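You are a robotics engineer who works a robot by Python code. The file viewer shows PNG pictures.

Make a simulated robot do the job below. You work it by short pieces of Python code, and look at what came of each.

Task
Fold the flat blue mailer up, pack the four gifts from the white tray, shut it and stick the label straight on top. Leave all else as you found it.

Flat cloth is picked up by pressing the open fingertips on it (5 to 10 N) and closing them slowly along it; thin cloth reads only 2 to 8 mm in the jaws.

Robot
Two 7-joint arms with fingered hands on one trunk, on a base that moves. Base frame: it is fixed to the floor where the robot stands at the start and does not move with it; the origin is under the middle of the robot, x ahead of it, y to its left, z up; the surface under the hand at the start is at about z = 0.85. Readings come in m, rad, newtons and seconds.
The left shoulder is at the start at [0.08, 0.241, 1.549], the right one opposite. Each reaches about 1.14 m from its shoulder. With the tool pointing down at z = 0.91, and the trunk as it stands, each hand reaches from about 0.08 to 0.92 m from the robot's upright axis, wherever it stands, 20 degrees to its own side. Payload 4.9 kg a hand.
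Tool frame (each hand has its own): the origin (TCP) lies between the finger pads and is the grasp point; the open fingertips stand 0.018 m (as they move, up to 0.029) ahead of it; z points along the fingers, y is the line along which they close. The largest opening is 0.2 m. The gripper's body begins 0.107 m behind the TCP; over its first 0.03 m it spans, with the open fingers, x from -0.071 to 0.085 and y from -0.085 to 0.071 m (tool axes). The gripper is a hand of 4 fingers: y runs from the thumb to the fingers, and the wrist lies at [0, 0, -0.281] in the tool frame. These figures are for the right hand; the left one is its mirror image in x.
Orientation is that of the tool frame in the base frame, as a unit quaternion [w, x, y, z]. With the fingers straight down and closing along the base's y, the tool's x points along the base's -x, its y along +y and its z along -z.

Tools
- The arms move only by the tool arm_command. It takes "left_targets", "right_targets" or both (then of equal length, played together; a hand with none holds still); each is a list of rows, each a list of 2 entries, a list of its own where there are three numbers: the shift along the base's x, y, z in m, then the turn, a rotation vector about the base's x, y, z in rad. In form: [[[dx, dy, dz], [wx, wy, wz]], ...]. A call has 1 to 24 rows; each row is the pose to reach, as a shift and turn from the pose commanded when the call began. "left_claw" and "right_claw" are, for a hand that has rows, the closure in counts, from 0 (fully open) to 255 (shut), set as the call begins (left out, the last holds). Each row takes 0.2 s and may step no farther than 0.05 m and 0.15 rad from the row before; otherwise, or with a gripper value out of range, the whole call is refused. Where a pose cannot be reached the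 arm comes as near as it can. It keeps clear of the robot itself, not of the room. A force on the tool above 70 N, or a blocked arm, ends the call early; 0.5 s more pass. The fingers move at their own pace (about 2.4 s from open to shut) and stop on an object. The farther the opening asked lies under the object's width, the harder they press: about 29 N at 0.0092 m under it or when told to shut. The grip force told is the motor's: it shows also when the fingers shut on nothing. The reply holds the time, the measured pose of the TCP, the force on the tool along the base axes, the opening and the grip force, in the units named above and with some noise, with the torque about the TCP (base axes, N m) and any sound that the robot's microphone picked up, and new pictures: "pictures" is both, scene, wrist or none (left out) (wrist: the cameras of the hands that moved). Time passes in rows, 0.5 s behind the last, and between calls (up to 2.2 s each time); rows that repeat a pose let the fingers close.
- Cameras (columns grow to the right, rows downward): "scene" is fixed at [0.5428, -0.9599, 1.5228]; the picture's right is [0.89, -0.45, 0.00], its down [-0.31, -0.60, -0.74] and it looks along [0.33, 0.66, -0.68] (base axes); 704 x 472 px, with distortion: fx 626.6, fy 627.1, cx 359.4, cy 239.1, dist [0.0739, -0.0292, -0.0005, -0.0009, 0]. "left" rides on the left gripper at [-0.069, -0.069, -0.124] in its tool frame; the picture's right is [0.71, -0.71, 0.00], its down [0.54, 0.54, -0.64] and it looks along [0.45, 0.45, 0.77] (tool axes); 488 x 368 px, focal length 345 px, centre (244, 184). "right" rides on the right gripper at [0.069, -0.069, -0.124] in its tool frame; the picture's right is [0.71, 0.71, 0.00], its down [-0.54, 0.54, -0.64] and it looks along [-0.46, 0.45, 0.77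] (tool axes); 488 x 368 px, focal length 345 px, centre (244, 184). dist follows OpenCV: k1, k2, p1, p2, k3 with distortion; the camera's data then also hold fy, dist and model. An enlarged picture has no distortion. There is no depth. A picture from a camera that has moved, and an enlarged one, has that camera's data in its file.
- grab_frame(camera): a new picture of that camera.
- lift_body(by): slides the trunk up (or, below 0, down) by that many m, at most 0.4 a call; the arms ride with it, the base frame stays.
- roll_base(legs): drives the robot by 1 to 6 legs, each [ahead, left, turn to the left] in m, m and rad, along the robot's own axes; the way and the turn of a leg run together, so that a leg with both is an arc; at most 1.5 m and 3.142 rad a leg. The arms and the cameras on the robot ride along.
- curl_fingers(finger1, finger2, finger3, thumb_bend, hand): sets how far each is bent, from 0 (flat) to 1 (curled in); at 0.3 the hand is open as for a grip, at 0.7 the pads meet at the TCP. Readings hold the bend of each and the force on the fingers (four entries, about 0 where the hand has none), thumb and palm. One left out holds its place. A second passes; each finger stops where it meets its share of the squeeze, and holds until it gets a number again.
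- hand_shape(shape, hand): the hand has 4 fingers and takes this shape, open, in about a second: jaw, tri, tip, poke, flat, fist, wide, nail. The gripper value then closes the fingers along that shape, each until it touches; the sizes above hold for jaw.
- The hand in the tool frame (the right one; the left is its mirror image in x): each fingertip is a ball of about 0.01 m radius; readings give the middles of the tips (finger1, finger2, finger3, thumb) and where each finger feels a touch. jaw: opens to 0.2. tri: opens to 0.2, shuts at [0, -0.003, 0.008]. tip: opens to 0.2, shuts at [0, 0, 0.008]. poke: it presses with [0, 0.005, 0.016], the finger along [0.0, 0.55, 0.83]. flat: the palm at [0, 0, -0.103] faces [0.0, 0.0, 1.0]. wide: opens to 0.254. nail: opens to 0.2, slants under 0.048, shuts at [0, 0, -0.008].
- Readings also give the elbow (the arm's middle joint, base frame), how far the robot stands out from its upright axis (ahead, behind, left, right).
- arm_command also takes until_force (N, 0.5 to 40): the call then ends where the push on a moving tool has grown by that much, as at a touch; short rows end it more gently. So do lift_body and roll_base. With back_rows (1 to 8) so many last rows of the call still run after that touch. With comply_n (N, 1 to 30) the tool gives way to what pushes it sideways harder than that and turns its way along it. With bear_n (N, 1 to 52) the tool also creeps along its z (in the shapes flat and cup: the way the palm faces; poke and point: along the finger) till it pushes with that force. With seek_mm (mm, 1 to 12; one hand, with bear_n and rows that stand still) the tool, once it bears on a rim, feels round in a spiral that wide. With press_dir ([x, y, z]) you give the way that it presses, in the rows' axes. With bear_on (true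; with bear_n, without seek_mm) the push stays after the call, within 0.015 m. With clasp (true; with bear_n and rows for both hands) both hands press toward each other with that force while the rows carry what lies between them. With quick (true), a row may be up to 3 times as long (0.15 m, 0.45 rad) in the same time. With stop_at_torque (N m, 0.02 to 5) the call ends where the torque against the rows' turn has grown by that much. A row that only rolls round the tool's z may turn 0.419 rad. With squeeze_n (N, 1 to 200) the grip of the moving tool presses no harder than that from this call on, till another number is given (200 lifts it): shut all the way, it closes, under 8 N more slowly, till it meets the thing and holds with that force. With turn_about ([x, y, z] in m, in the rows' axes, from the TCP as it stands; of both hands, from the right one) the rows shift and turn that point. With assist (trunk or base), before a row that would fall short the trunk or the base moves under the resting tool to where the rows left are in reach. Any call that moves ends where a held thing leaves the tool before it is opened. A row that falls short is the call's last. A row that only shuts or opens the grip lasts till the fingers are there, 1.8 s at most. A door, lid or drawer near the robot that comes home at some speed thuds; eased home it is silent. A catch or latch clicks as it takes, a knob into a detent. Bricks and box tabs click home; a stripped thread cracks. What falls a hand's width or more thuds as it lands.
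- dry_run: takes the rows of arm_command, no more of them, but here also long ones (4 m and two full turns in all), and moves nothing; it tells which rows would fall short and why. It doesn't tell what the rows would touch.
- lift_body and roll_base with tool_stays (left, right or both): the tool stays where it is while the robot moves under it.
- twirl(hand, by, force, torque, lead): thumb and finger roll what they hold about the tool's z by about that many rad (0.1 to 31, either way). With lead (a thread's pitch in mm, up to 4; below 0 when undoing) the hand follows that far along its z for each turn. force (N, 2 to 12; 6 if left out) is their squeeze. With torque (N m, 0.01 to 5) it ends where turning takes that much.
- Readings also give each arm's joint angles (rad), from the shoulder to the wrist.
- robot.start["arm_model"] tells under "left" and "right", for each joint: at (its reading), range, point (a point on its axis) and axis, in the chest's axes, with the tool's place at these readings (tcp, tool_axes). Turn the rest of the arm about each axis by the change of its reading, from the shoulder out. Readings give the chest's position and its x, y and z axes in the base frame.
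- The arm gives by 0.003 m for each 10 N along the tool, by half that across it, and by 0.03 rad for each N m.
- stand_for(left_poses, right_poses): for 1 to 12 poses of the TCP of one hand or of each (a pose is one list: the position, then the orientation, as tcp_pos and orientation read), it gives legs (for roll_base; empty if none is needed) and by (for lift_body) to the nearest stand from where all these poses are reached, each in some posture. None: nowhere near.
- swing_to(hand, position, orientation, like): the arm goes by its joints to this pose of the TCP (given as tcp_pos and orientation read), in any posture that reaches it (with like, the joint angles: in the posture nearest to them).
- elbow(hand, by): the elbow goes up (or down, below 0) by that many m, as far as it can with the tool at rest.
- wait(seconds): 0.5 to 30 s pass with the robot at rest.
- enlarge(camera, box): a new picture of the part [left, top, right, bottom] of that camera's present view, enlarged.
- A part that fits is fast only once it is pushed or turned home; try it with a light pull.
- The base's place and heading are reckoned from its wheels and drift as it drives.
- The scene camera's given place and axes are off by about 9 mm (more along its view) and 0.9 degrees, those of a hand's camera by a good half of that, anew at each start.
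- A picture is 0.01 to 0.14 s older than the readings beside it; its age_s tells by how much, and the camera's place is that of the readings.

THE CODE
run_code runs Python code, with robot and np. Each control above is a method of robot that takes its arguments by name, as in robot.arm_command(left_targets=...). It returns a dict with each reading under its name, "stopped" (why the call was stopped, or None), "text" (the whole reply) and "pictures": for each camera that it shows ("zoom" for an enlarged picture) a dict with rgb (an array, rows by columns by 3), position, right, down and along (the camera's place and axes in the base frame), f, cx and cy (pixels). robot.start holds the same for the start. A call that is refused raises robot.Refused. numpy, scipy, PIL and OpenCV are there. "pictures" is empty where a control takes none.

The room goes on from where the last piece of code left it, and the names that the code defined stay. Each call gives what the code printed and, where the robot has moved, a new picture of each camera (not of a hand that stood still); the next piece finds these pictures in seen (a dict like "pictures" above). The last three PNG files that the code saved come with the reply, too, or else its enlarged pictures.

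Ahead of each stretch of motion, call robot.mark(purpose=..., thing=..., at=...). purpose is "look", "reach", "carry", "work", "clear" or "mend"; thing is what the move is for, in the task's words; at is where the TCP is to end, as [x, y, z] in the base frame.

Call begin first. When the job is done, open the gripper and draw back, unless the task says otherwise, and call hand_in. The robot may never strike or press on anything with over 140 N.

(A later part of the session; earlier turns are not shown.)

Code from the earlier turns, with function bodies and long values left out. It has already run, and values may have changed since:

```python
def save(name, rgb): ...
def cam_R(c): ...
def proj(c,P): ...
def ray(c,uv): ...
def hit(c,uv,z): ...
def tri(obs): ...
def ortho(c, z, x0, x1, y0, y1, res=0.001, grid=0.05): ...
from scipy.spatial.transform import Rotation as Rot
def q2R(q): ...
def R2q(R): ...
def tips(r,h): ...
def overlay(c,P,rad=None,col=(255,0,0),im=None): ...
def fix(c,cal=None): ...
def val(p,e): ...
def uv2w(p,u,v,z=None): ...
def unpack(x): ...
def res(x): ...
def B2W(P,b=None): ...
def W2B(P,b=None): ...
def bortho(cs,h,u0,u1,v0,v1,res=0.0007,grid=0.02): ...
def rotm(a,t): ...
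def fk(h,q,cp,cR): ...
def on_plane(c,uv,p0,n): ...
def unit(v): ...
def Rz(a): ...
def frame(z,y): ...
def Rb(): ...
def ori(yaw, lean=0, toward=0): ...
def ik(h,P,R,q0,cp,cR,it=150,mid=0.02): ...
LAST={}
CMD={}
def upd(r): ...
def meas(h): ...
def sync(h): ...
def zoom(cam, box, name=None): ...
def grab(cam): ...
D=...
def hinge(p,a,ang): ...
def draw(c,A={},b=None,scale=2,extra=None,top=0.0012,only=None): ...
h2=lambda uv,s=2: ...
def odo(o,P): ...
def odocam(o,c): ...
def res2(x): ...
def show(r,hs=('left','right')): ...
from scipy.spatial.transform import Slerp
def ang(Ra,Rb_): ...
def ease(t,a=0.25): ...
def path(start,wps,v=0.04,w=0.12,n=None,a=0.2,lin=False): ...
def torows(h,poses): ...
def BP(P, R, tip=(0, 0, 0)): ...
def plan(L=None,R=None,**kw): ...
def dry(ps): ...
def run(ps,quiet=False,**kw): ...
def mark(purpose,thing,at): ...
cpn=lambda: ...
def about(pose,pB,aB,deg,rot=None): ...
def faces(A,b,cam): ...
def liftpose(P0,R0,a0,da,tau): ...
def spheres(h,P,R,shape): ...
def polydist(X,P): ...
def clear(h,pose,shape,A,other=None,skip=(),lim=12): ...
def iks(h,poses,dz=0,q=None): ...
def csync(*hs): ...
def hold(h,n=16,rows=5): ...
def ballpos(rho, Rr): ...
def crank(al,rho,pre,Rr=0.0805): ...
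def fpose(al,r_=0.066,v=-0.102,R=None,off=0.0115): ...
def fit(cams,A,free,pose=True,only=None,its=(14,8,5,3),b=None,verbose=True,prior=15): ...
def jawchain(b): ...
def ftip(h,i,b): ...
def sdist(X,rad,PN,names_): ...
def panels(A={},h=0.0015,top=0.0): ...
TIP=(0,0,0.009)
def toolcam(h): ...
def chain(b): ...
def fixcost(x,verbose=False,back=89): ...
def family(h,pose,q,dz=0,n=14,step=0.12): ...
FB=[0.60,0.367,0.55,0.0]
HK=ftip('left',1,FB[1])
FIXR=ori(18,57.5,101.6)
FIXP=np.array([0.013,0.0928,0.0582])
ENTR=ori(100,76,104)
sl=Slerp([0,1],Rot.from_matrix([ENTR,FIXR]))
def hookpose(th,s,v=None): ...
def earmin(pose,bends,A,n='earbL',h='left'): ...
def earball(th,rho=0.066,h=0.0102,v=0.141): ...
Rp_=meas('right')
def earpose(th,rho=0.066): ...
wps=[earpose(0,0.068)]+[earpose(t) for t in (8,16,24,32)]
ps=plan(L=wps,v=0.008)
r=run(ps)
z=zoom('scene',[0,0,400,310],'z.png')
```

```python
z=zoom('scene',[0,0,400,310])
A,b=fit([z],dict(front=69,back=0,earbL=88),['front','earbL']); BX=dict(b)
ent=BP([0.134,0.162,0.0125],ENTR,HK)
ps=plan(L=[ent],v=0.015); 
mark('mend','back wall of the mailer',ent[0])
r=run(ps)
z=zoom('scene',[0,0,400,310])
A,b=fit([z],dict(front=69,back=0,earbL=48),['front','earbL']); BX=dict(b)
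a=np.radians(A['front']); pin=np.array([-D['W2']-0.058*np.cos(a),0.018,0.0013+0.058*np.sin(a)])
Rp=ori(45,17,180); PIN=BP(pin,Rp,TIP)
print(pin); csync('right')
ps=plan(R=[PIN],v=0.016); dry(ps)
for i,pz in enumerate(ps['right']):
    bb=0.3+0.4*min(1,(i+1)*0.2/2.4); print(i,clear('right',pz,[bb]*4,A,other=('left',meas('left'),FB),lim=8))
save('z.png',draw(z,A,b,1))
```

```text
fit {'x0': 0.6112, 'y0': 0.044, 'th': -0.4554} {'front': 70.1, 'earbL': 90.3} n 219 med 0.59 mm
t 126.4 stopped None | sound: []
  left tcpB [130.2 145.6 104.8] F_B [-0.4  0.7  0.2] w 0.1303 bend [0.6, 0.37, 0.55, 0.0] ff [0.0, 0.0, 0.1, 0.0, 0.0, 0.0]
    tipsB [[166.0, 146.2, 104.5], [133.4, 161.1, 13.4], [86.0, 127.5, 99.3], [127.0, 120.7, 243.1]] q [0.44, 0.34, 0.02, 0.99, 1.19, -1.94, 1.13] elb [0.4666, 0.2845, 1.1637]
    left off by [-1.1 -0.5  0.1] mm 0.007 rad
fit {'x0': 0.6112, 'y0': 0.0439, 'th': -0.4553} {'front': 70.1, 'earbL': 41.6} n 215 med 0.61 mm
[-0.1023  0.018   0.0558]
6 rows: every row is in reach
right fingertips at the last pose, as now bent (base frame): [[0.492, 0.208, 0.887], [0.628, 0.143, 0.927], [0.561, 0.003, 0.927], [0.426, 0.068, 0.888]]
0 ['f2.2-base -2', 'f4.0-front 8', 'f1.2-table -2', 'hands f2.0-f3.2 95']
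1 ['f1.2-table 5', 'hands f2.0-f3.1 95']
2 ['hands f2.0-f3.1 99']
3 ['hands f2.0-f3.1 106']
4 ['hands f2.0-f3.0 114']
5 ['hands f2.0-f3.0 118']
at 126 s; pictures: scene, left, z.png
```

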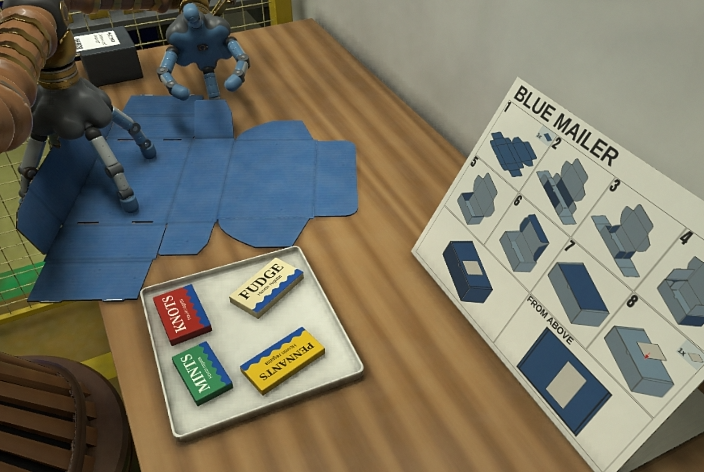

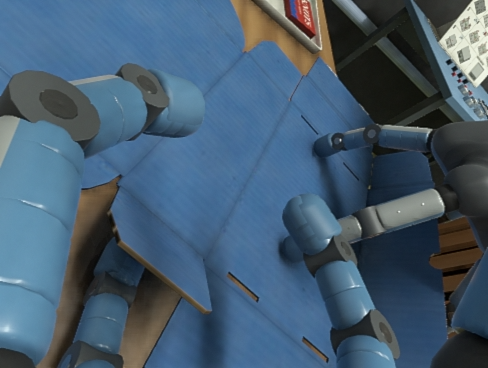

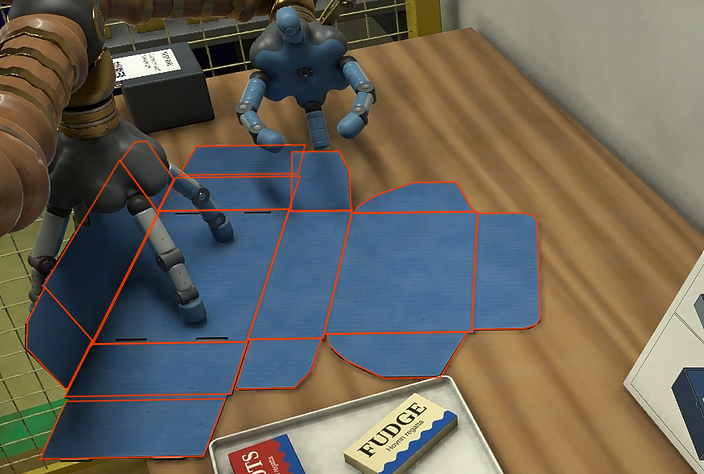

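```python
P0,R0=CMD['right']
ps=plan(R=[(P0+[0,0,0.014],R0),PIN],v=0.016)
mark('mend','front wall of the mailer',PIN[0])
p=ps['right']; print(len(p))
r=run({'right':p[:2]},quiet=True)
r=run({'right':p[2:]+[p[-1]]*7},right_claw=255,squeeze_n=12)
z=zoom('scene',[0,0,400,310])
A,b=fit([z],dict(front=70,back=0,earbL=42),['front','earbL','pitch','dz']); save('z.png',draw(z,A,b,1))
```

```text
7
t 130.4 stopped None | sound: []
  right tcpB [-105.    15.8   63.6] F_B [-0.7 -0.7  1.2] w 0.1296 bend [0.47, 0.43, 0.45, 0.43] ff [0.0, 0.0, 0.0, 0.0, 0.0, 0.1]
    tipsB [[-149.9, 62.9, 44.1], [-51.8, 71.1, 69.4], [-53.2, -34.9, 68.7], [-155.8, -38.8, 42.7]] q [0.16, 0.56, -1.79, 1.81, 0.31, -1.76, 1.15] elb [0.4182, -0.2768, 1.1841]
    right off by [-0.1 -2.2 -0.8] mm 0.044 rad
fit {'x0': 0.612, 'y0': 0.0472, 'th': -0.4557} {'front': 68.6, 'earbL': 43.5, 'pitch': 0.0, 'dz': -2.8} n 234 med 0.58 mm
at 131 s; pictures: scene, right, z.png
```

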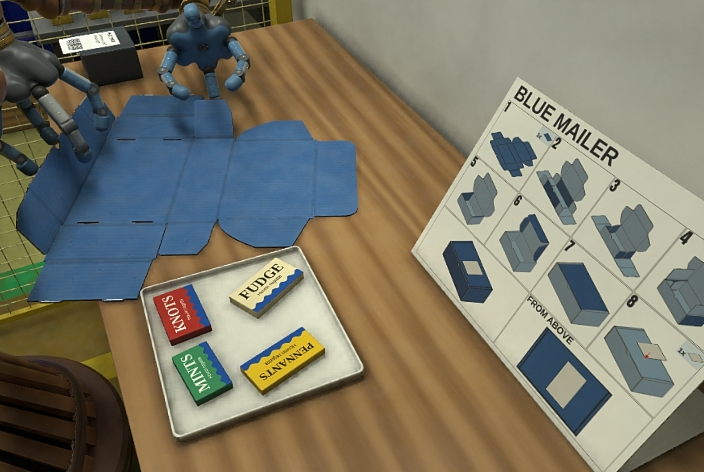

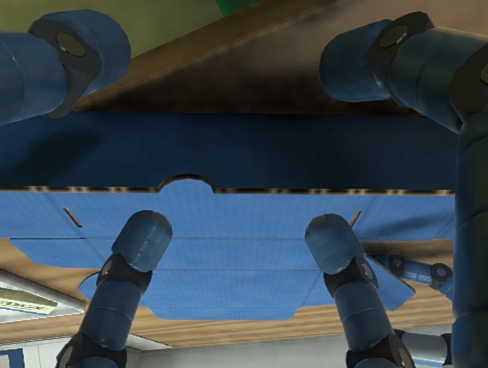

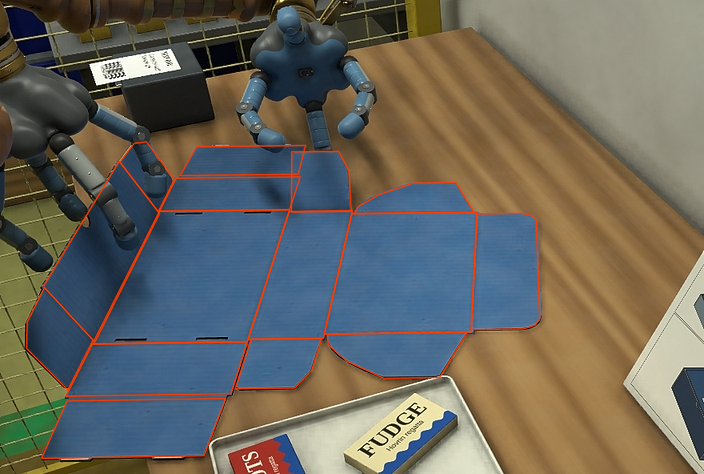

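```python
r=run({'right':[PIN]*2},right_claw=255,squeeze_n=12)
print(r['text'][:1500])
```

```text
t 134.0 stopped None | sound: []
  right tcpB [-105.    15.6   63.7] F_B [-0.1 -0.9  0.4] w 0.0083 bend [0.68, 0.67, 0.68, 0.68] ff [0.5, 0.0, 1.8, 0.1, 1.2, 0.0]
    tipsB [[-113.7, 25.5, 52.7], [-91.4, 27.5, 57.2], [-93.7, 5.7, 57.5], [-113.5, 5.0, 53.5]] q [0.16, 0.56, -1.79, 1.81, 0.31, -1.76, 1.15] elb [0.4182, -0.2768, 1.1841]
    right off by [-0.1 -2.4 -0.7] mm 0.044 rad
t: 134.0
left_tcp_pos: [0.7932, 0.1181, 0.9542]
left_orientation: [-0.043, 0.109, 0.783, -0.612]
left_force: [0.1, -1.1, 0.7]
left_mean force: [0.36, 0.14, 0.17]
left_moment: [-0.01, 0.01, 0.04]
left_grip_width: 0.1303
left_gripper_force: 0.1
left_shape: fingers
left_bend: [0.6, 0.37, 0.55, 0.0]
left_finger forces: [0.1, 0.1, 0.1, 0.1, 0.0, 0.0]
left_fingertips: [[-0.0349, 0.0006, 0.008], [-0.0006, 0.0923, 0.0089], [0.0474, 0.0004, 0.0079], [-0.0004, -0.1401, -0.0117]]
left_joint angles: [0.435, 0.342, 0.021, 0.997, 1.189, -1.941, 1.134]
left_elbow: [0.4678, 0.2837, 1.1651]
right_tcp_pos: [0.5237, 0.1041, 0.9142]
right_orientation: [0.125, 0.573, 0.81, 0.019]
right_force: [-0.5, -0.8, 0.4]
right_mean force: [0.04, -0.04, 0.14]
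right_moment: [-0.07, -0.01, 0.02]
right_grip_width: 0.0083
right_gripper_force: 0.1
right_shape: jaw
right_bend: [0.68, 0.67, 0.68, 0.68]
right_finger forces: [0.5, 0.0, 1.8, 0.1, 1.2, 0.0]
right_fingertips: [[0.0149, -0.0007, 0.0085], [0.0001, 0.0166, 0.0097], [-0.0136, -0.0005, 0.0089], [0.0003, -0.0151, 0.0078]]
right_touch: [[0.0079, 0.0057, 0.0067], -, [-0.0078, -0.0054, 0.0106], [-0.0063, -0.008, 0.0067]]
right_joint angles: [0.162, 0.562, -1.794, 1.813, 0.309, -1.758, 1.154]
right_elbow: [0.4182, -0.2768, 1.1841]
right joints allow a turn about the tool's z of: [2.443, -5.061]
trunk travel left (down, up): [-0.587, 0.253]
robot x, y, heading: [0.1554, 0.0213, -0.204]
stands out: [0.694, 0.3, 0.554, 0.328]
chest position: [0.1612, 0.0205, 1.5692]
at 134 s; pictures: scene, right
```

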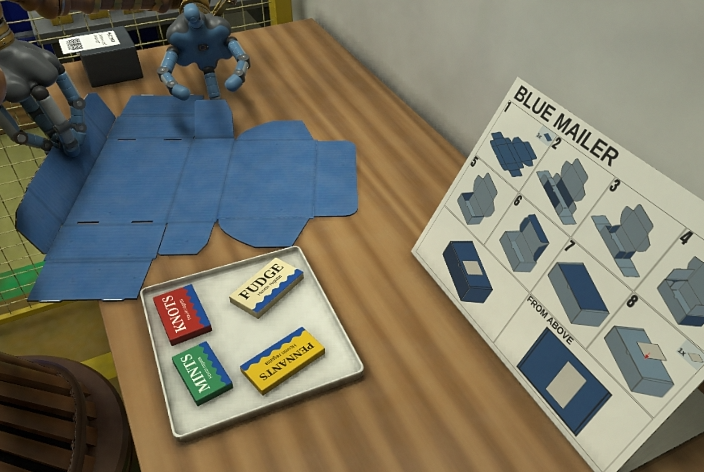

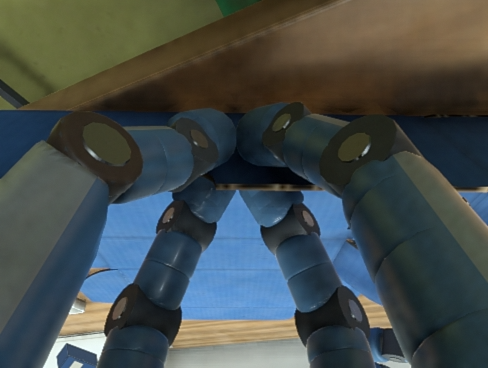

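```python
sync('right'); P0,R0=CMD['right']
UP=(P0+Rb()@np.array([0,0.008,0.040]),Rz(0.02)@R0)
ps=plan(R=[UP],v=0.012)
mark('mend','mailer blank',UP[0])
r=run({'right':[(P0,R0)]*2+ps['right']})
z=zoom('scene',[0,0,400,310]); cl=grab('left')
A,b=fit([z],dict(front=70,back=0,earbL=42,pitch=4,dz=28),['front','earbL','pitch','dz','tilt','lid','back']); save('z.png',draw(z,A,b,1)); save('l.png',draw(cl,A,b,1.5))
```

```text
t 136.0 stopped None | sound: []
  right tcpB [-106.    25.   104.6] F_B [-0.3  0.2 -0.8] w 0.0064 bend [0.7, 0.69, 0.69, 0.69] ff [10.1, 9.5, 13.6, 0.0, 12.7, 0.1]
    tipsB [[-110.7, 33.0, 95.4], [-95.7, 33.9, 99.3], [-95.9, 18.4, 98.4], [-112.0, 16.4, 95.9]] q [0.12, 0.58, -1.73, 1.88, 0.34, -1.84, 1.14] elb [0.428, -0.2709, 1.1921]
    right off by [-0.9  1.4  0.9] mm 0.007 rad
fit {'x0': 0.6084, 'y0': 0.0582, 'th': -0.4384} {'front': 69.1, 'earbL': 41.9, 'pitch': 6.7, 'dz': 18.3, 'tilt': 0.2, 'lid': 1.3, 'back': 2.0} n 235 med 0.56 mm
at 136 s; pictures: scene, right, z.png, l.png
```

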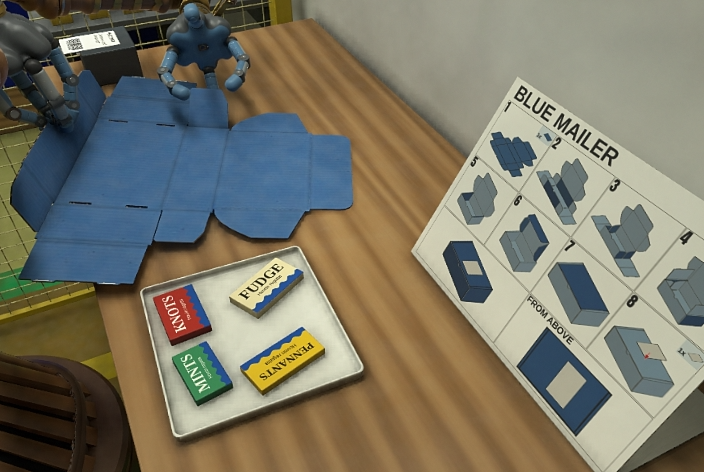

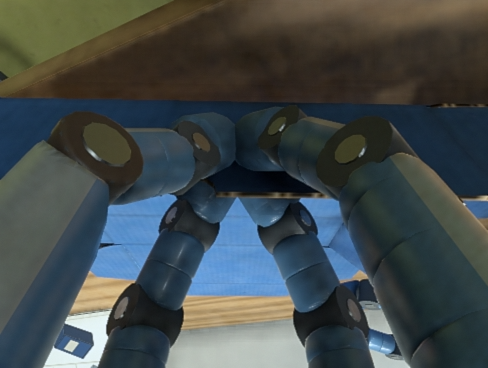

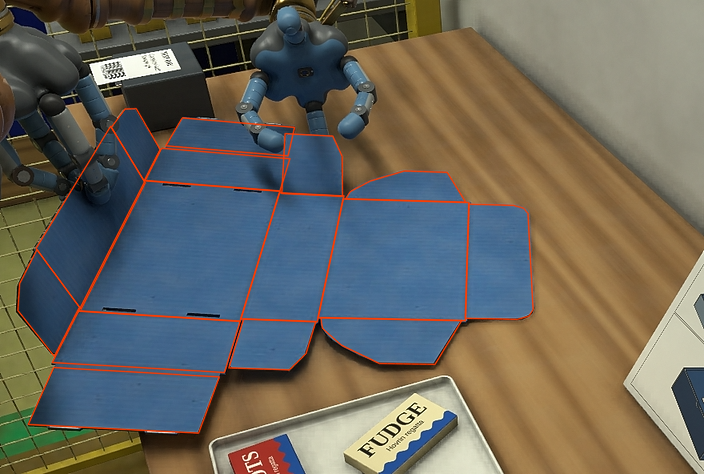

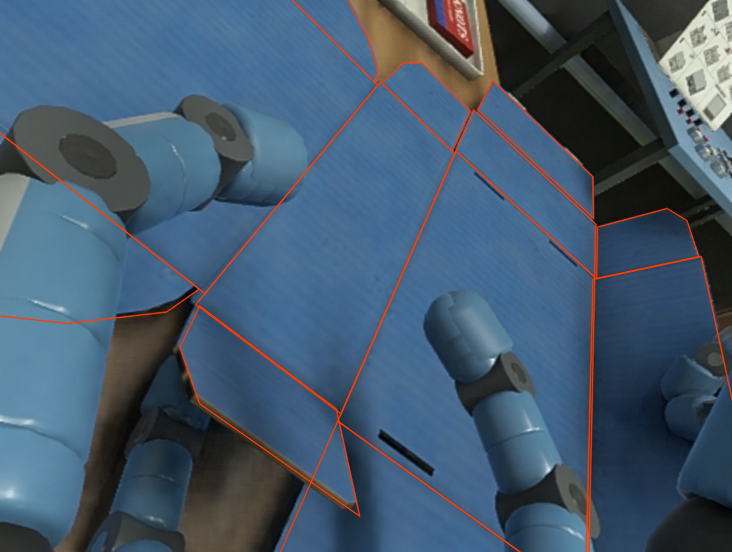

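```python
BX=dict(b); P0,R0=CMD['right']
UP2=(P0+Rb()@np.array([0.007,0.010,0.022]),R0)
bt=dict(x0=b['x0']+(Rb()@[0.007,0.010,0])[0],y0=b['y0']+(Rb()@[0.007,0.010,0])[1],th=b['th']); BX=dict(bt)
print('ball now',W2B(tips(LAST,'left'))[1]*1e3)
IN=BP([0.133,0.102,0.0118],ENTR,HK)
pr=path(CMD['right'],[UP2],v=0.008); pl=path(CMD['left'],[IN],v=0.008)
n=2+len(pl); ps={'right':pr+[pr[-1]]*(n-len(pr)),'left':[CMD['left']]*2+pl}; dry(ps)
mark('reach','back wall of the mailer',IN[0])
r=run(ps); print(r.get('left_touch'))
z=zoom('scene',[0,0,400,310]); cl=grab('left')
A,b=fit([z],dict(front=69,back=2,earbL=42,pitch=8,dz=30),['front','earbL','pitch','dz','tilt','lid','back']); save('z.png',draw(z,A,b,1)); save('l.png',draw(cl,A,b,1.5,extra=tips(r,'left')))
print('ball',W2B(tips(LAST,'left'),b)[1]*1e3)
```

```text
ball now [138.3369 138.0597  12.3271]
8 rows: every row is in reach
left fingertips at the last pose, as now bent (base frame): [[0.806, 0.072, 0.955], [0.783, 0.1, 0.864], [0.725, 0.089, 0.949], [0.759, 0.067, 1.093]]
right fingertips at the last pose, as now bent (base frame): [[0.537, 0.129, 0.968], [0.552, 0.123, 0.972], [0.545, 0.109, 0.971], [0.529, 0.114, 0.968]]
t 138.5 stopped None | sound: []
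  right tcpB [-96.8  16.6 125.5] F_B [-0.8 -0.2 -0.6] w 0.0062 bend [0.7, 0.69, 0.69, 0.69] ff [11.3, 9.4, 15.2, 0.1, 13.3, 0.1]
    tipsB [[-101.3, 24.6, 116.3], [-85.2, 25.0, 121.9], [-86.4, 9.7, 118.0], [-103.0, 8.0, 116.8]] q [0.08, 0.61, -1.67, 1.89, 0.37, -1.87, 1.14] elb [0.4399, -0.2647, 1.201]
  left tcpB [131.   85.2 103.5] F_B [-0.3  0.2 -0.2] w 0.1303 bend [0.6, 0.37, 0.55, 0.0] ff [0.0, 0.1, 0.0, 0.0, 0.0, 0.0]
    tipsB [[166.8, 85.5, 103.2], [134.3, 100.7, 12.1], [86.6, 67.6, 98.0], [127.6, 60.4, 241.8]] q [0.39, 0.26, 0.02, 1.11, 1.22, -1.91, 1.19] elb [0.435, 0.27, 1.1499]
    right off by [-0.7  3.  -0.2] mm 0.006 rad
    left off by [ 0.7 -0.9 -0.5] mm 0.009 rad
None
fit {'x0': 0.6155, 'y0': 0.065, 'th': -0.4523} {'front': 68.9, 'earbL': 41.4, 'pitch': 9.3, 'dz': 32.6, 'tilt': 0.8, 'lid': 1.9, 'back': 1.8} n 224 med 0.57 mm
ball [136.3438 103.394   12.1196]
at 139 s; pictures: scene, right, left, z.png, l.png
```

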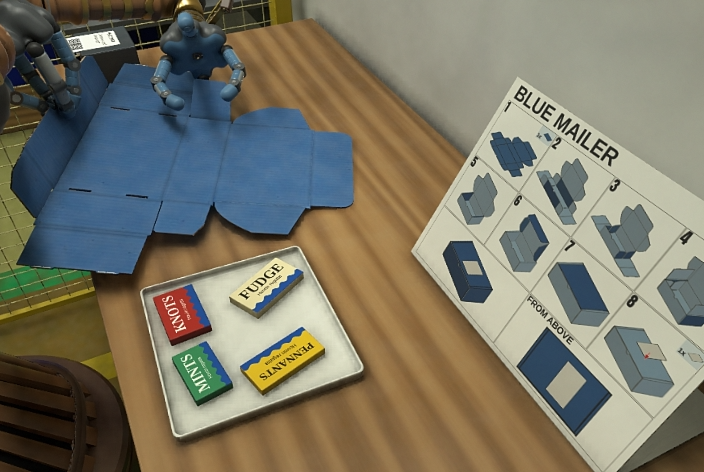

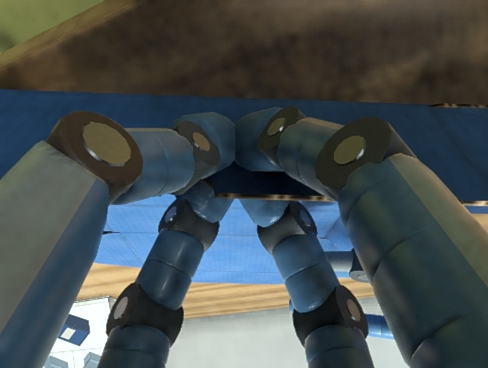

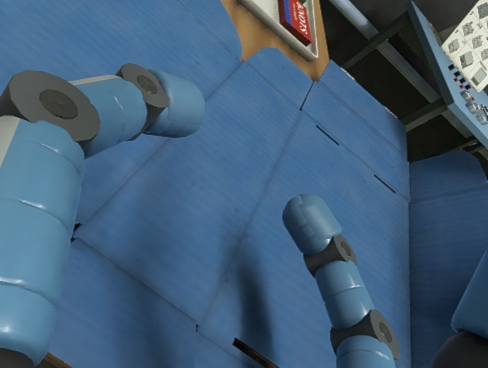

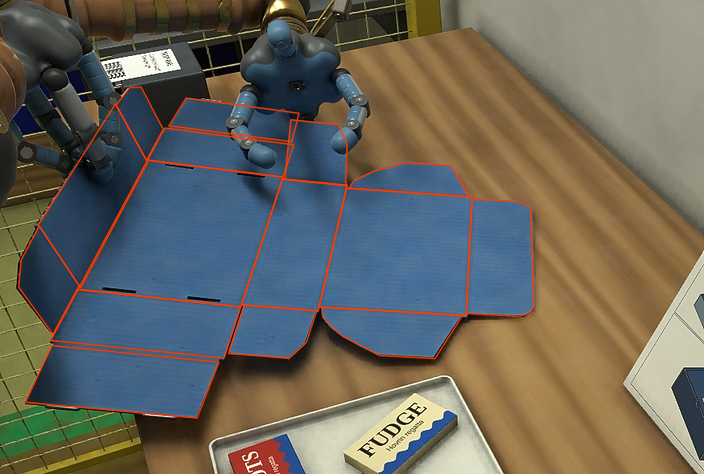

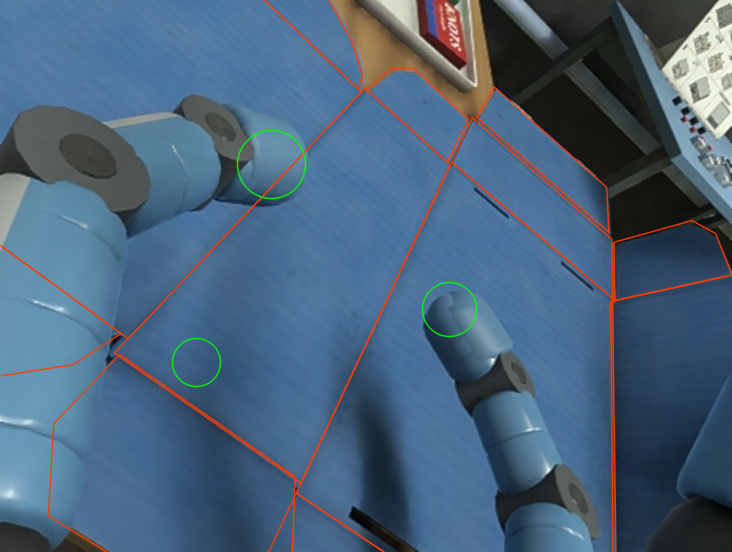

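```python
BX=dict(b); P0,R0=CMD['right']
pv=W2B(P0+R0@np.array(TIP)); print('pinch now',pv*1e3)
DOWN=BP([-0.1085,pv[1]+0.002,0.0535],Rz(0.035)@ori(45,24,180),TIP)
ps=plan(R=[DOWN],v=0.014); dry(ps)
mark('mend','mailer blank',DOWN[0])
r=run(ps); print(r['left_finger forces'],r.get('left_touch'))
z=zoom('scene',[0,0,400,310]); cl=grab('left')
A,b=fit([z],dict(front=69,back=2,earbL=42,pitch=-5,dz=12,tilt=3),['front','earbL','pitch','dz','tilt','lid','back','outR']); save('z.png',draw(z,A,b,1)); save('l.png',draw(cl,A,b,1.5,extra=tips(r,'left')))
print('ball',W2B(tips(LAST,'left'),b)[1]*1e3)
```

```text
pinch now [-90.516   13.1097 116.9876]
6 rows: right hand would fall short: row 5, 6 (row 5: the arm would meet the other arm; short by 0.005 m and 0.017 rad; the last pose is in reach with the trunk moved by 0.1 m; with assist the robot looks for a place from which the rows are in reach)
right fingertips at the last pose, as now bent (base frame): [[0.521, 0.138, 0.903], [0.536, 0.132, 0.911], [0.53, 0.118, 0.908], [0.514, 0.124, 0.903]]
t 140.0 stopped None | sound: []
  right tcpB [-110.5   18.5   73.8] F_B [ 0.7 -0.3  1.2] w 0.0062 bend [0.7, 0.69, 0.69, 0.69] ff [9.9, 10.8, 15.9, 0.1, 15.9, 0.0]
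    tipsB [[-114.0, 26.5, 64.1], [-98.8, 27.3, 71.8], [-99.4, 10.7, 68.5], [-115.2, 10.3, 63.5]] q [0.01, 0.58, -1.77, 1.78, 0.21, -1.82, 1.22] elb [0.4281, -0.241, 1.1912]
    right off by [ 1.6  3.5 12.1] mm 0.03 rad
[0.0, 0.9, 0.1, 0.0, 0.0, 0.0] [None, [-0.0016, 0.0819, 0.0073], None, None]
fit {'x0': 0.6134, 'y0': 0.0679, 'th': -0.4722} {'front': 69.3, 'earbL': 41.7, 'pitch': -1.3, 'dz': 14.5, 'tilt': 3.3, 'lid': -0.8, 'back': 0.1, 'outR': 1.1} n 229 med 0.65 mm
ball [137.3322 104.4028  13.3744]
at 140 s; pictures: scene, right, z.png, l.png
```

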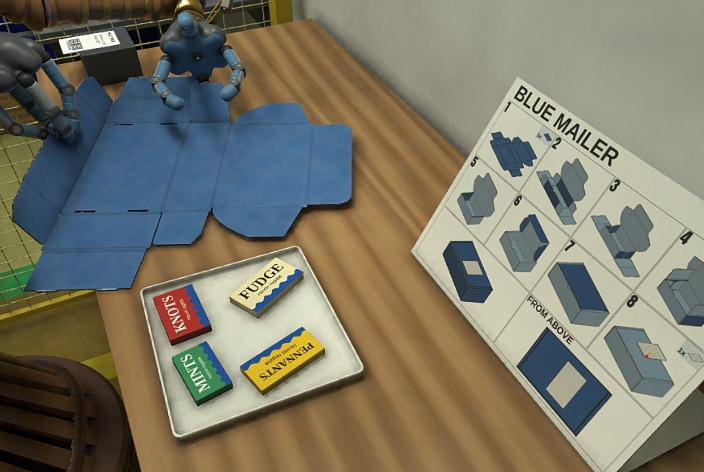

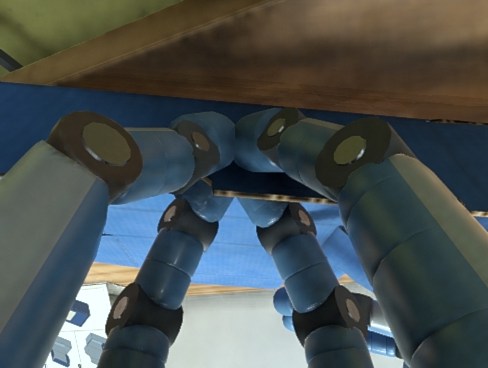

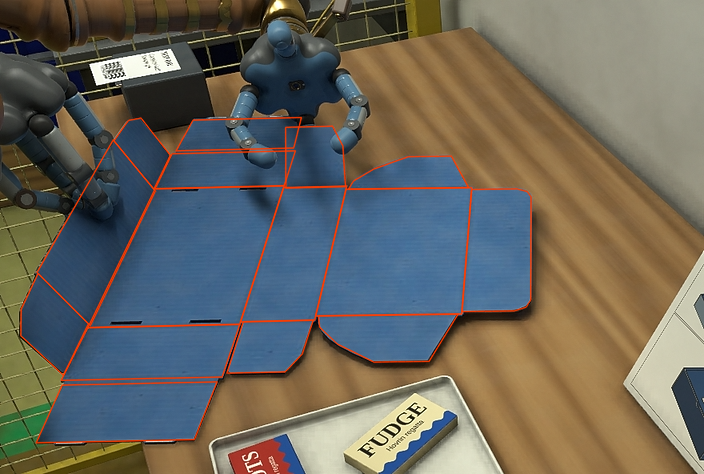

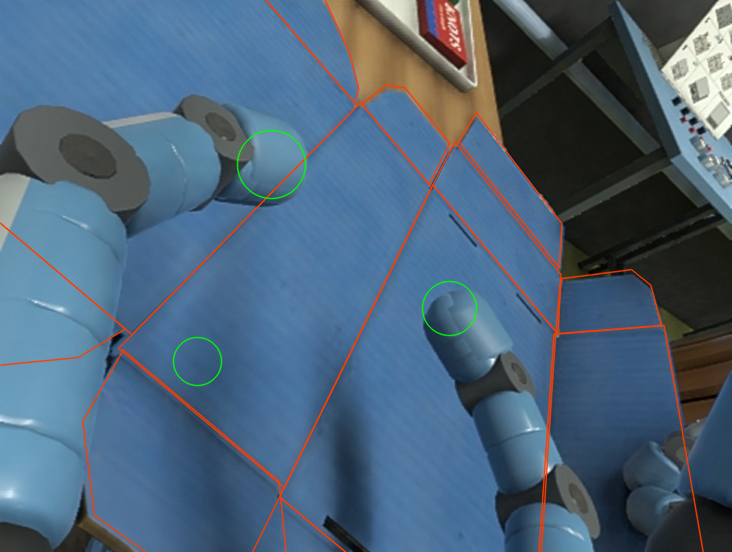

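```python
BX=dict(b); sync('right'); P0,R0=CMD['right']
def ok(ps):
    r=robot.dry_run(**{h+'_targets':torows(h,x[:24] if len(x)<=24 else [x[int(i)] for i in np.linspace(0,len(x)-1,24)]) for h,x in ps.items()})
    t=r['text'].split('\n')[0]; g='every row is in reach' in r['text']
    print(len(next(iter(ps.values()))),'rows:',t if not g else 'ok'); return g
w1=(P0+[0,0,-0.007],Rb()@ori(45,18,180)); w2=BP([-0.090,-0.030,0.060],ori(45,6,180))
p=path(CMD['right'],[w1],n=3)+path(w1,[w2],n=8)
Ad=dict(A); Ad.update(dz=11,pitch=-3.5)
for i,pz in enumerate(p):
    bb=0.69-0.4*min(1,max(0,i-1)*0.2/2.4); print(i,clear('right',pz,[bb]*4,Ad,other=('left',meas('left'),FB),lim=5))
ps={'right':p}
if ok(ps):
    mark('reach','base of the mailer',w2[0])
    r=run(ps,right_claw=0,squeeze_n=200); print(r['left_finger forces'],r.get('left_touch'))
    z=zoom('scene',[0,0,400,310]); cl=grab('left')
    A,b=fit([z],Ad,['front','earbL','pitch','dz','tilt','lid','back','outR']); save('z.png',draw(z,A,b,1)); save('l.png',draw(cl,A,b,1.5,extra=tips(r,'left')))
    print('ball',W2B(tips(LAST,'left'),b)[1]*1e3)
```

```text
0 ['f4.2-front -8', 'hands f2.1-f3.0 126']
1 ['f4.2-front -6', 'hands f2.0-f3.0 123']
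2 ['f4.2-front 1', 'hands f2.0-f3.0 113']
3 ['hands f2.0-f3.0 107']
4 ['hands f2.0-f3.0 101']
5 ['hands f2.0-f3.0 96']
6 ['hands f2.0-f3.0 92']
7 ['hands f2.0-f3.0 89']
8 ['hands f2.0-f3.0 87']
9 ['hands f2.0-f3.0 87']
10 ['hands f2.1-f3.1 85']
11 rows: ok
t 142.7 stopped None | sound: []
  right tcpB [-87.1 -32.   58.6] F_B [0.2 0.7 0.5] w 0.1957 bend [0.3, 0.3, 0.3, 0.31] ff [0.0, 0.1, 0.0, 0.1, 0.0, 0.0]
    tipsB [[-163.1, 44.5, 43.0], [-10.6, 45.4, 59.8], [-8.9, -109.3, 59.4], [-163.6, -110.2, 41.9]] q [0.33, 0.56, -1.84, 1.85, 0.43, -1.7, 1.08] elb [0.4045, -0.3125, 1.1833]
    right off by [ 2.9 -2.  -1.4] mm 0.006 rad
[0.0, 0.7, 0.0, 0.1, 0.0, 0.0] [None, [0.01, 0.0858, 0.004], None, None]
fit {'x0': 0.6125, 'y0': 0.0693, 'th': -0.4467} {'front': 68.6, 'earbL': 42.0, 'pitch': -0.8, 'dz': 11.3, 'tilt': 3.4, 'lid': -1.2, 'back': 0.3, 'outR': 1.6} n 230 med 0.67 mm
ball [131.6549  99.4391  12.2849]
at 144 s; pictures: scene, right, z.png, l.png
```

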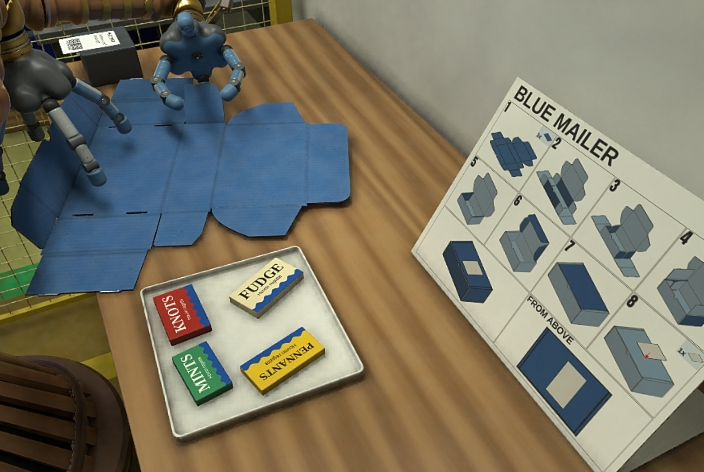

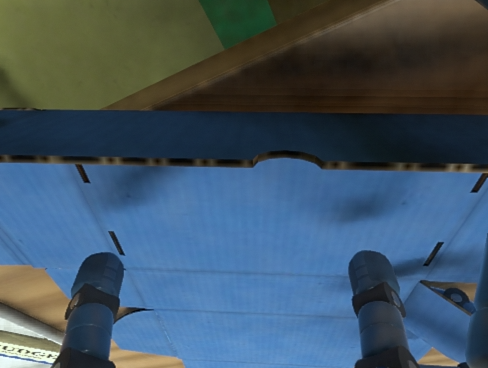

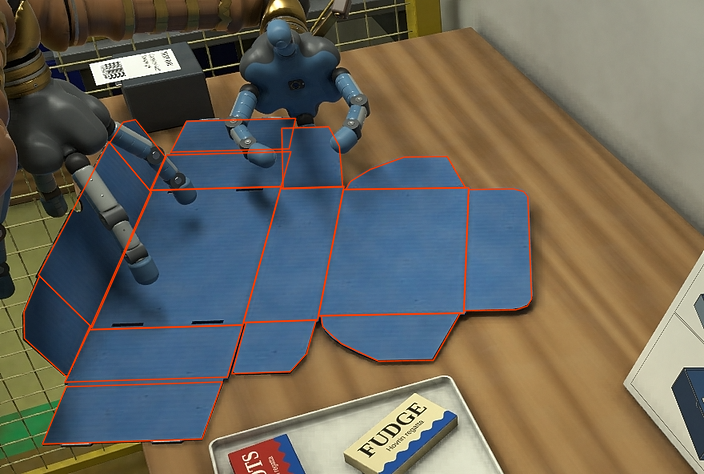

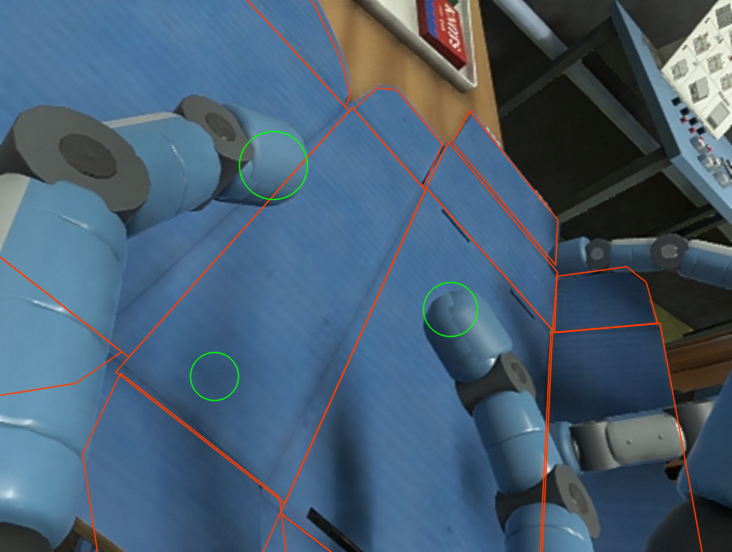

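```python
z=zoom('scene',[0,0,400,310]); cl=grab('left')
A,b=fit([z],A,['front','earbL','pitch','dz','tilt','lid','back','outR'],b=b); save('l.png',draw(cl,A,b,1.5,extra=tips(r,'left')))
BX=dict(b)
HOLDR=BP([-0.060,-0.036,0.0215],ori(45,3,0))
ps=plan(R=[HOLDR],v=0.012)
for i,pz in enumerate(ps['right']): print(i,clear('right',pz,'jaw',A,other=('left',meas('left'),FB),lim=5))
ok(ps)
```

```text
fit {'x0': 0.6204, 'y0': 0.0685, 'th': -0.4702} {'front': 69.0, 'earbL': 40.9, 'pitch': -0.7, 'dz': 12.1, 'tilt': 3.3, 'lid': -1.3, 'back': 0.3, 'outR': 1.7} n 231 med 0.62 mm
0 ['hands f2.1-f3.1 70']
1 ['hands f2.1-f3.1 67']
2 ['hands f2.1-f3.1 65']
3 ['f2.2-base -2', 'hands f2.1-f3.1 63']
4 ['f2.2-base -10', 'f1.0-front 1', 'f2.2-table 4', 'hands f2.0-f3.1 59']
5 ['f2.2-base -10', 'f1.0-front -3', 'f2.2-table -1', 'hands f2.0-f3.1 58']
6 rows: ok
at 150 s; pictures: scene, l.png
```

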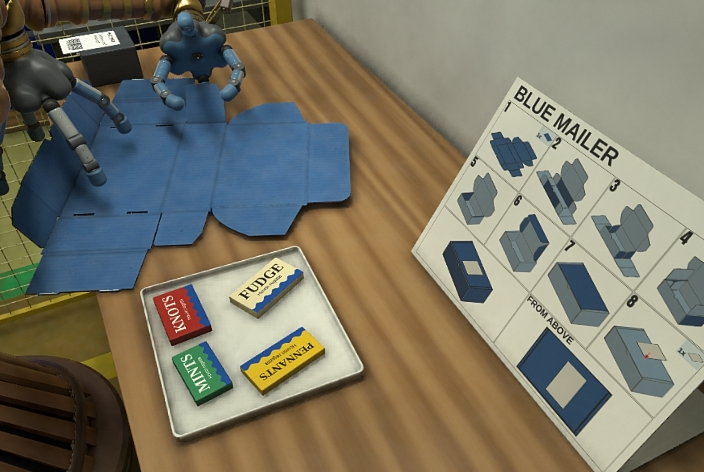

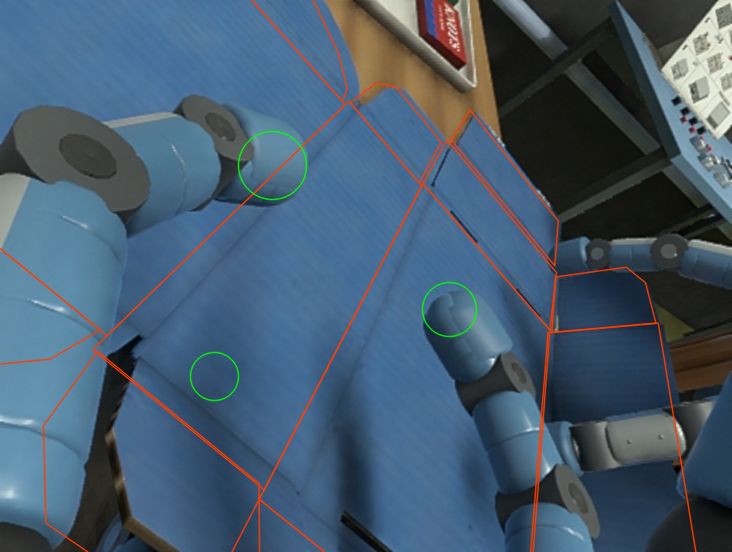

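```python
BX=dict(x0=0.616,y0=0.069,th=-0.458)
HOLDR=BP([-0.061,-0.036,0.0225],ori(45,3,0))
ps=plan(R=[HOLDR],v=0.012)
mark('work','base of the mailer',HOLDR[0])
r=run(ps); r=hold('right',16,6); print(r['left_fingertips'][1],r['left_finger forces'],r.get('left_touch'),r['left_force'])
for i in range(3):
    z=zoom('scene',[0,0,400,310]); cl=grab('left')
    A,b=fit([z],dict(front=69,back=22,earbL=42,lid=-2),['front','earbL','lid','back','tuck'])
save('z.png',draw(z,A,b,1)); save('l.png',draw(cl,A,b,1.5,extra=tips(r,'left')))
print('ball',W2B(tips(LAST,'left'),b)[1]*1e3)
```

```text
t 152.2 stopped None | sound: []
  right tcpB [-60.9 -38.3  26.5] F_B [-4.3 -0.9 11. ] w 0.1996 bend [0.3, 0.3, 0.3, 0.3] ff [0.0, 7.5, 3.1, 0.0, 0.2, 0.0]
    tipsB [[-139.7, 39.8, 23.2], [14.6, 41.8, 16.2], [16.3, -114.9, 14.7], [-139.1, -116.4, 19.8]] q [0.42, 0.56, -1.81, 1.74, 0.57, -1.57, 0.92] elb [0.3977, -0.3304, 1.1883]
    right off by [ 0.1 -2.3  4. ] mm 0.025 rad
t 153.9 stopped None | sound: []
  right tcpB [-59.6 -37.4  23.8] F_B [-3.4 -0.9 15.9] w 0.1996 bend [0.3, 0.29, 0.29, 0.3] ff [0.1, 9.4, 6.4, 0.0, 0.0, 0.0]
    tipsB [[-138.4, 40.5, 18.7], [18.7, 42.0, 15.4], [19.8, -115.7, 12.8], [-137.5, -115.7, 16.1]] q [0.41, 0.56, -1.82, 1.74, 0.55, -1.57, 0.92] elb [0.3993, -0.3298, 1.1843]
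[-0.0039, 0.0923, 0.0079] [0.0, 7.9, 0.0, 0.0, 0.0, 0.0] [None, [-0.0014, 0.087, -0.002], None, None] [-0.2, -1.3, -8.1]
fit {'x0': 0.6207, 'y0': 0.0655, 'th': -0.4648} {'front': 65.7, 'earbL': 40.2, 'lid': -5.8, 'back': 18.2, 'tuck': -2.6} n 187 med 0.70 mm
fit {'x0': 0.6207, 'y0': 0.0654, 'th': -0.4646} {'front': 65.6, 'earbL': 40.2, 'lid': -5.9, 'back': 18.2, 'tuck': -2.5} n 187 med 0.69 mm
fit {'x0': 0.6207, 'y0': 0.0655, 'th': -0.4649} {'front': 65.7, 'earbL': 40.2, 'lid': -5.7, 'back': 18.2, 'tuck': -2.6} n 187 med 0.68 mm
ball [132.928  103.362   11.0008]
at 154 s; pictures: scene, right, z.png, l.png
```

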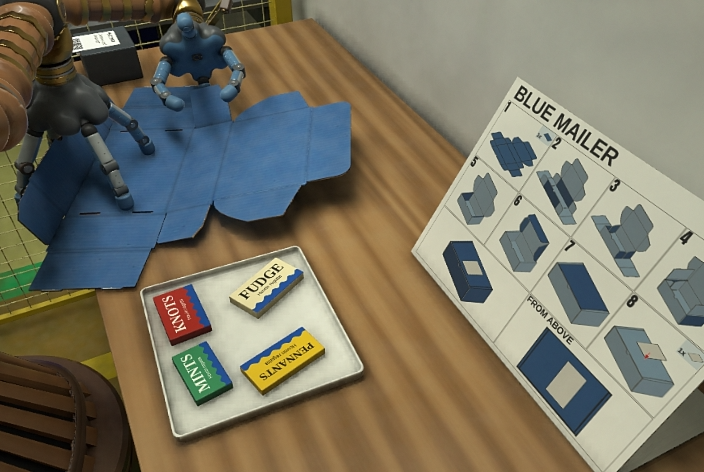

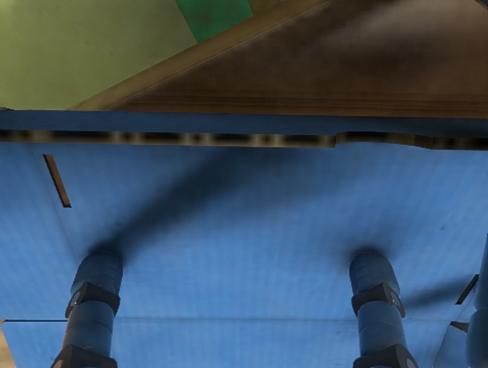

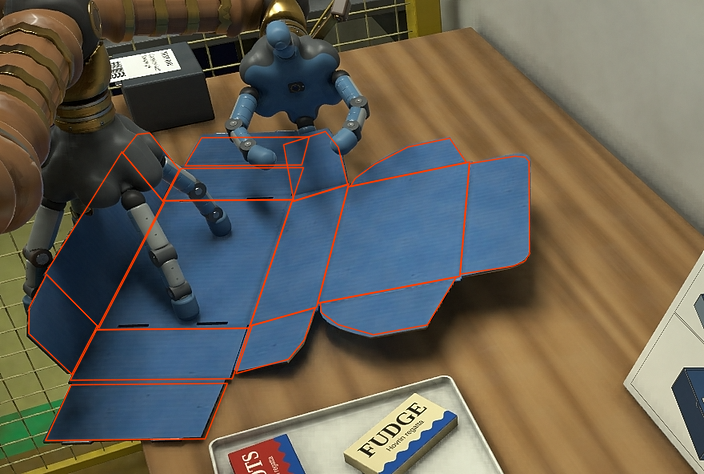

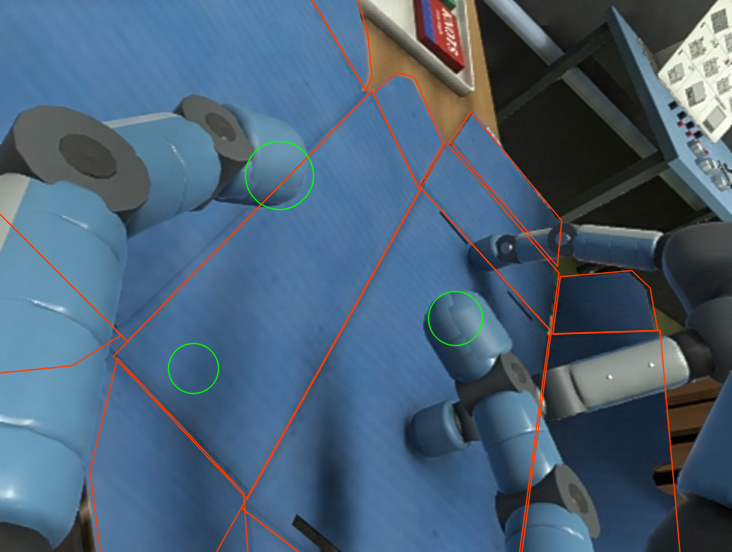

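```python
A,b=fit([z],dict(front=68,back=20,earbL=41,lid=-5,pitch=-1,dz=2,tilt=1),['front','earbL','lid','back','tuck','pitch','dz','tilt'],prior=4)
BX=dict(b); print('ball',W2B(tips(LAST,'left'))[1]*1e3)
FIXR=ori(19.5,57.5,101.6); sl=Slerp([0,1],Rot.from_matrix([ENTR,FIXR]))
def hookpose(th,s,v,rr):
    a=np.radians(th); ball=np.array([D['W2']+rr*np.cos(a)+0.0115*np.sin(a),v,0.0015+rr*np.sin(a)-0.0115*np.cos(a)])
    return BP(ball,sl(s).as_matrix(),HK)
HP=[(33,0.15,0.104,0.055),(44,0.38,0.105,0.056),(55,0.62,0.106,0.055),(67,0.83,0.108,0.053),(78,1.0,0.110,0.050)]
Rp_=meas('right')
for x in HP:
    pz=hookpose(*x); print(x,clear('left',pz,FB,{'front':70,'back':x[0]+3,'lid':-4,'earbL':41},other=('right',Rp_,'jaw'),lim=12))
ps=plan(L=[hookpose(*x) for x in HP],v=0.012,w=0.1); ok(ps)
```

```text
fit {'x0': 0.6203, 'y0': 0.0664, 'th': -0.4733} {'front': 68.4, 'earbL': 43.3, 'lid': -2.4, 'back': 13.3, 'tuck': -0.7, 'pitch': -1.6, 'dz': 4.7, 'tilt': 0.6} n 203 med 0.49 mm
ball [132.7939 103.8362  11.0008]
(33, 0.15, 0.104, 0.055) ['f2.1-back -6', 'f2.1-earbL -6', 'f2.2-table 12', 'hands f3.1-f2.1 56']
(44, 0.38, 0.105, 0.056) ['f2.1-back -6', 'f2.1-lid 12', 'f2.1-earbL -6', 'hands f3.2-f2.1 35']
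(55, 0.62, 0.106, 0.055) ['f2.1-back -6', 'f2.1-lid 9', 'f2.1-earbL -6', 'f2.1-dustL 9', 'hands f4.2-body 9']
(67, 0.83, 0.108, 0.053) ['f2.1-back -4', 'f2.1-lid 9', 'f2.1-earbL -4', 'f2.1-dustL 6', 'hands f4.2-f1.0 18']
(78, 1.0, 0.11, 0.05) ['f3.2-base 6', 'f4.2-front 2', 'f2.1-back -3', 'f2.1-lid 10', 'f2.1-earbL -3', 'f2.1-dustL 5', 'f3.1-outL 6', 'f3.1-table 9', 'hands f4.2-f1.1 12']
18 rows: ok
at 154 s; pictures: scene
```

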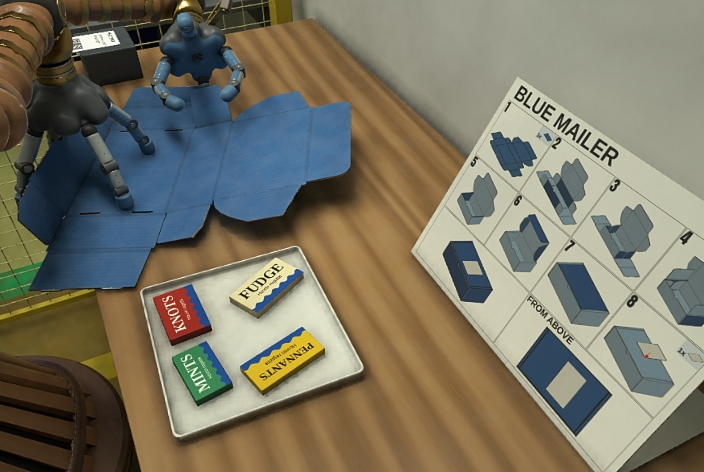

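```python
r=hold('right',30,5); print(r['left_finger forces'],r['left_force'])
ps=plan(L=[hookpose(*x) for x in HP[:2]],v=0.010,w=0.09)
mark('work','back wall of the mailer',ps['left'][-1][0])
r=run(ps); show(r,('right',)); print(r['left_fingertips'][1],r.get('left_touch'))
z=zoom('scene',[0,0,400,310]); cl=grab('left')
A,b=fit([z],dict(front=69,back=46,earbL=42,lid=-3),['front','earbL','lid','back','tuck'])
save('z.png',draw(z,A,b,1)); print('ball',W2B(tips(LAST,'left'),b)[1]*1e3)
```

```text
t 155.6 stopped None | sound: []
  right tcpB [-62.6 -37.8  18.8] F_B [-4.8  0.8 24.8] w 0.1993 bend [0.3, 0.29, 0.29, 0.3] ff [0.0, 11.4, 13.2, 0.0, 0.0, 0.1]
    tipsB [[-142.1, 39.2, 11.3], [14.9, 42.1, 13.0], [17.0, -114.9, 11.5], [-139.4, -117.0, 9.9]] q [0.4, 0.56, -1.82, 1.73, 0.53, -1.57, 0.94] elb [0.3985, -0.3268, 1.1836]
[0.0, 10.4, 0.1, 0.0, 0.1, 0.0] [3.3, -0.9, -9.6]
t 157.8 stopped None | sound: []
  left tcpB [ 84.6  76.8 108.6] F_B [ 2.5  0.9 -7. ] w 0.1303 bend [0.6, 0.36, 0.55, 0.0] ff [0.1, 5.6, 0.0, 0.1, 0.0, 0.0]
    tipsB [[116.2, 68.1, 122.9], [133.8, 105.3, 33.4], [45.0, 71.5, 81.8], [15.8, 35.7, 224.2]] q [0.42, 0.2, -0.03, 1.26, 1.14, -2.0, 0.71] elb [0.4073, 0.2695, 1.1403]
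    left off by [-0.2  0.   0. ] mm 0.013 rad
t 157.8 stopped None | sound: []
  right tcpB [-61.8 -38.1  17.5] F_B [-1.9  0.2 30.9] w 0.2002 bend [0.3, 0.3, 0.29, 0.3] ff [2.1, 11.5, 17.2, 0.0, 0.0, 0.1]
    tipsB [[-140.6, 38.5, 7.6], [14.6, 41.6, 10.6], [17.6, -115.7, 10.4], [-138.9, -117.0, 8.4]] q [0.39, 0.56, -1.82, 1.72, 0.52, -1.57, 0.94] elb [0.3996, -0.3268, 1.1846]
[-0.0036, 0.094, 0.0067] [None, [-0.0021, 0.092, -0.0133], None, None]
fit {'x0': 0.621, 'y0': 0.0655, 'th': -0.4767} {'front': 69.1, 'earbL': 43.8, 'lid': -1.8, 'back': 43.9, 'tuck': 0.6} n 202 med 0.53 mm
ball [132.4902 106.274   33.4057]
at 158 s; pictures: scene, right, left, z.png
```

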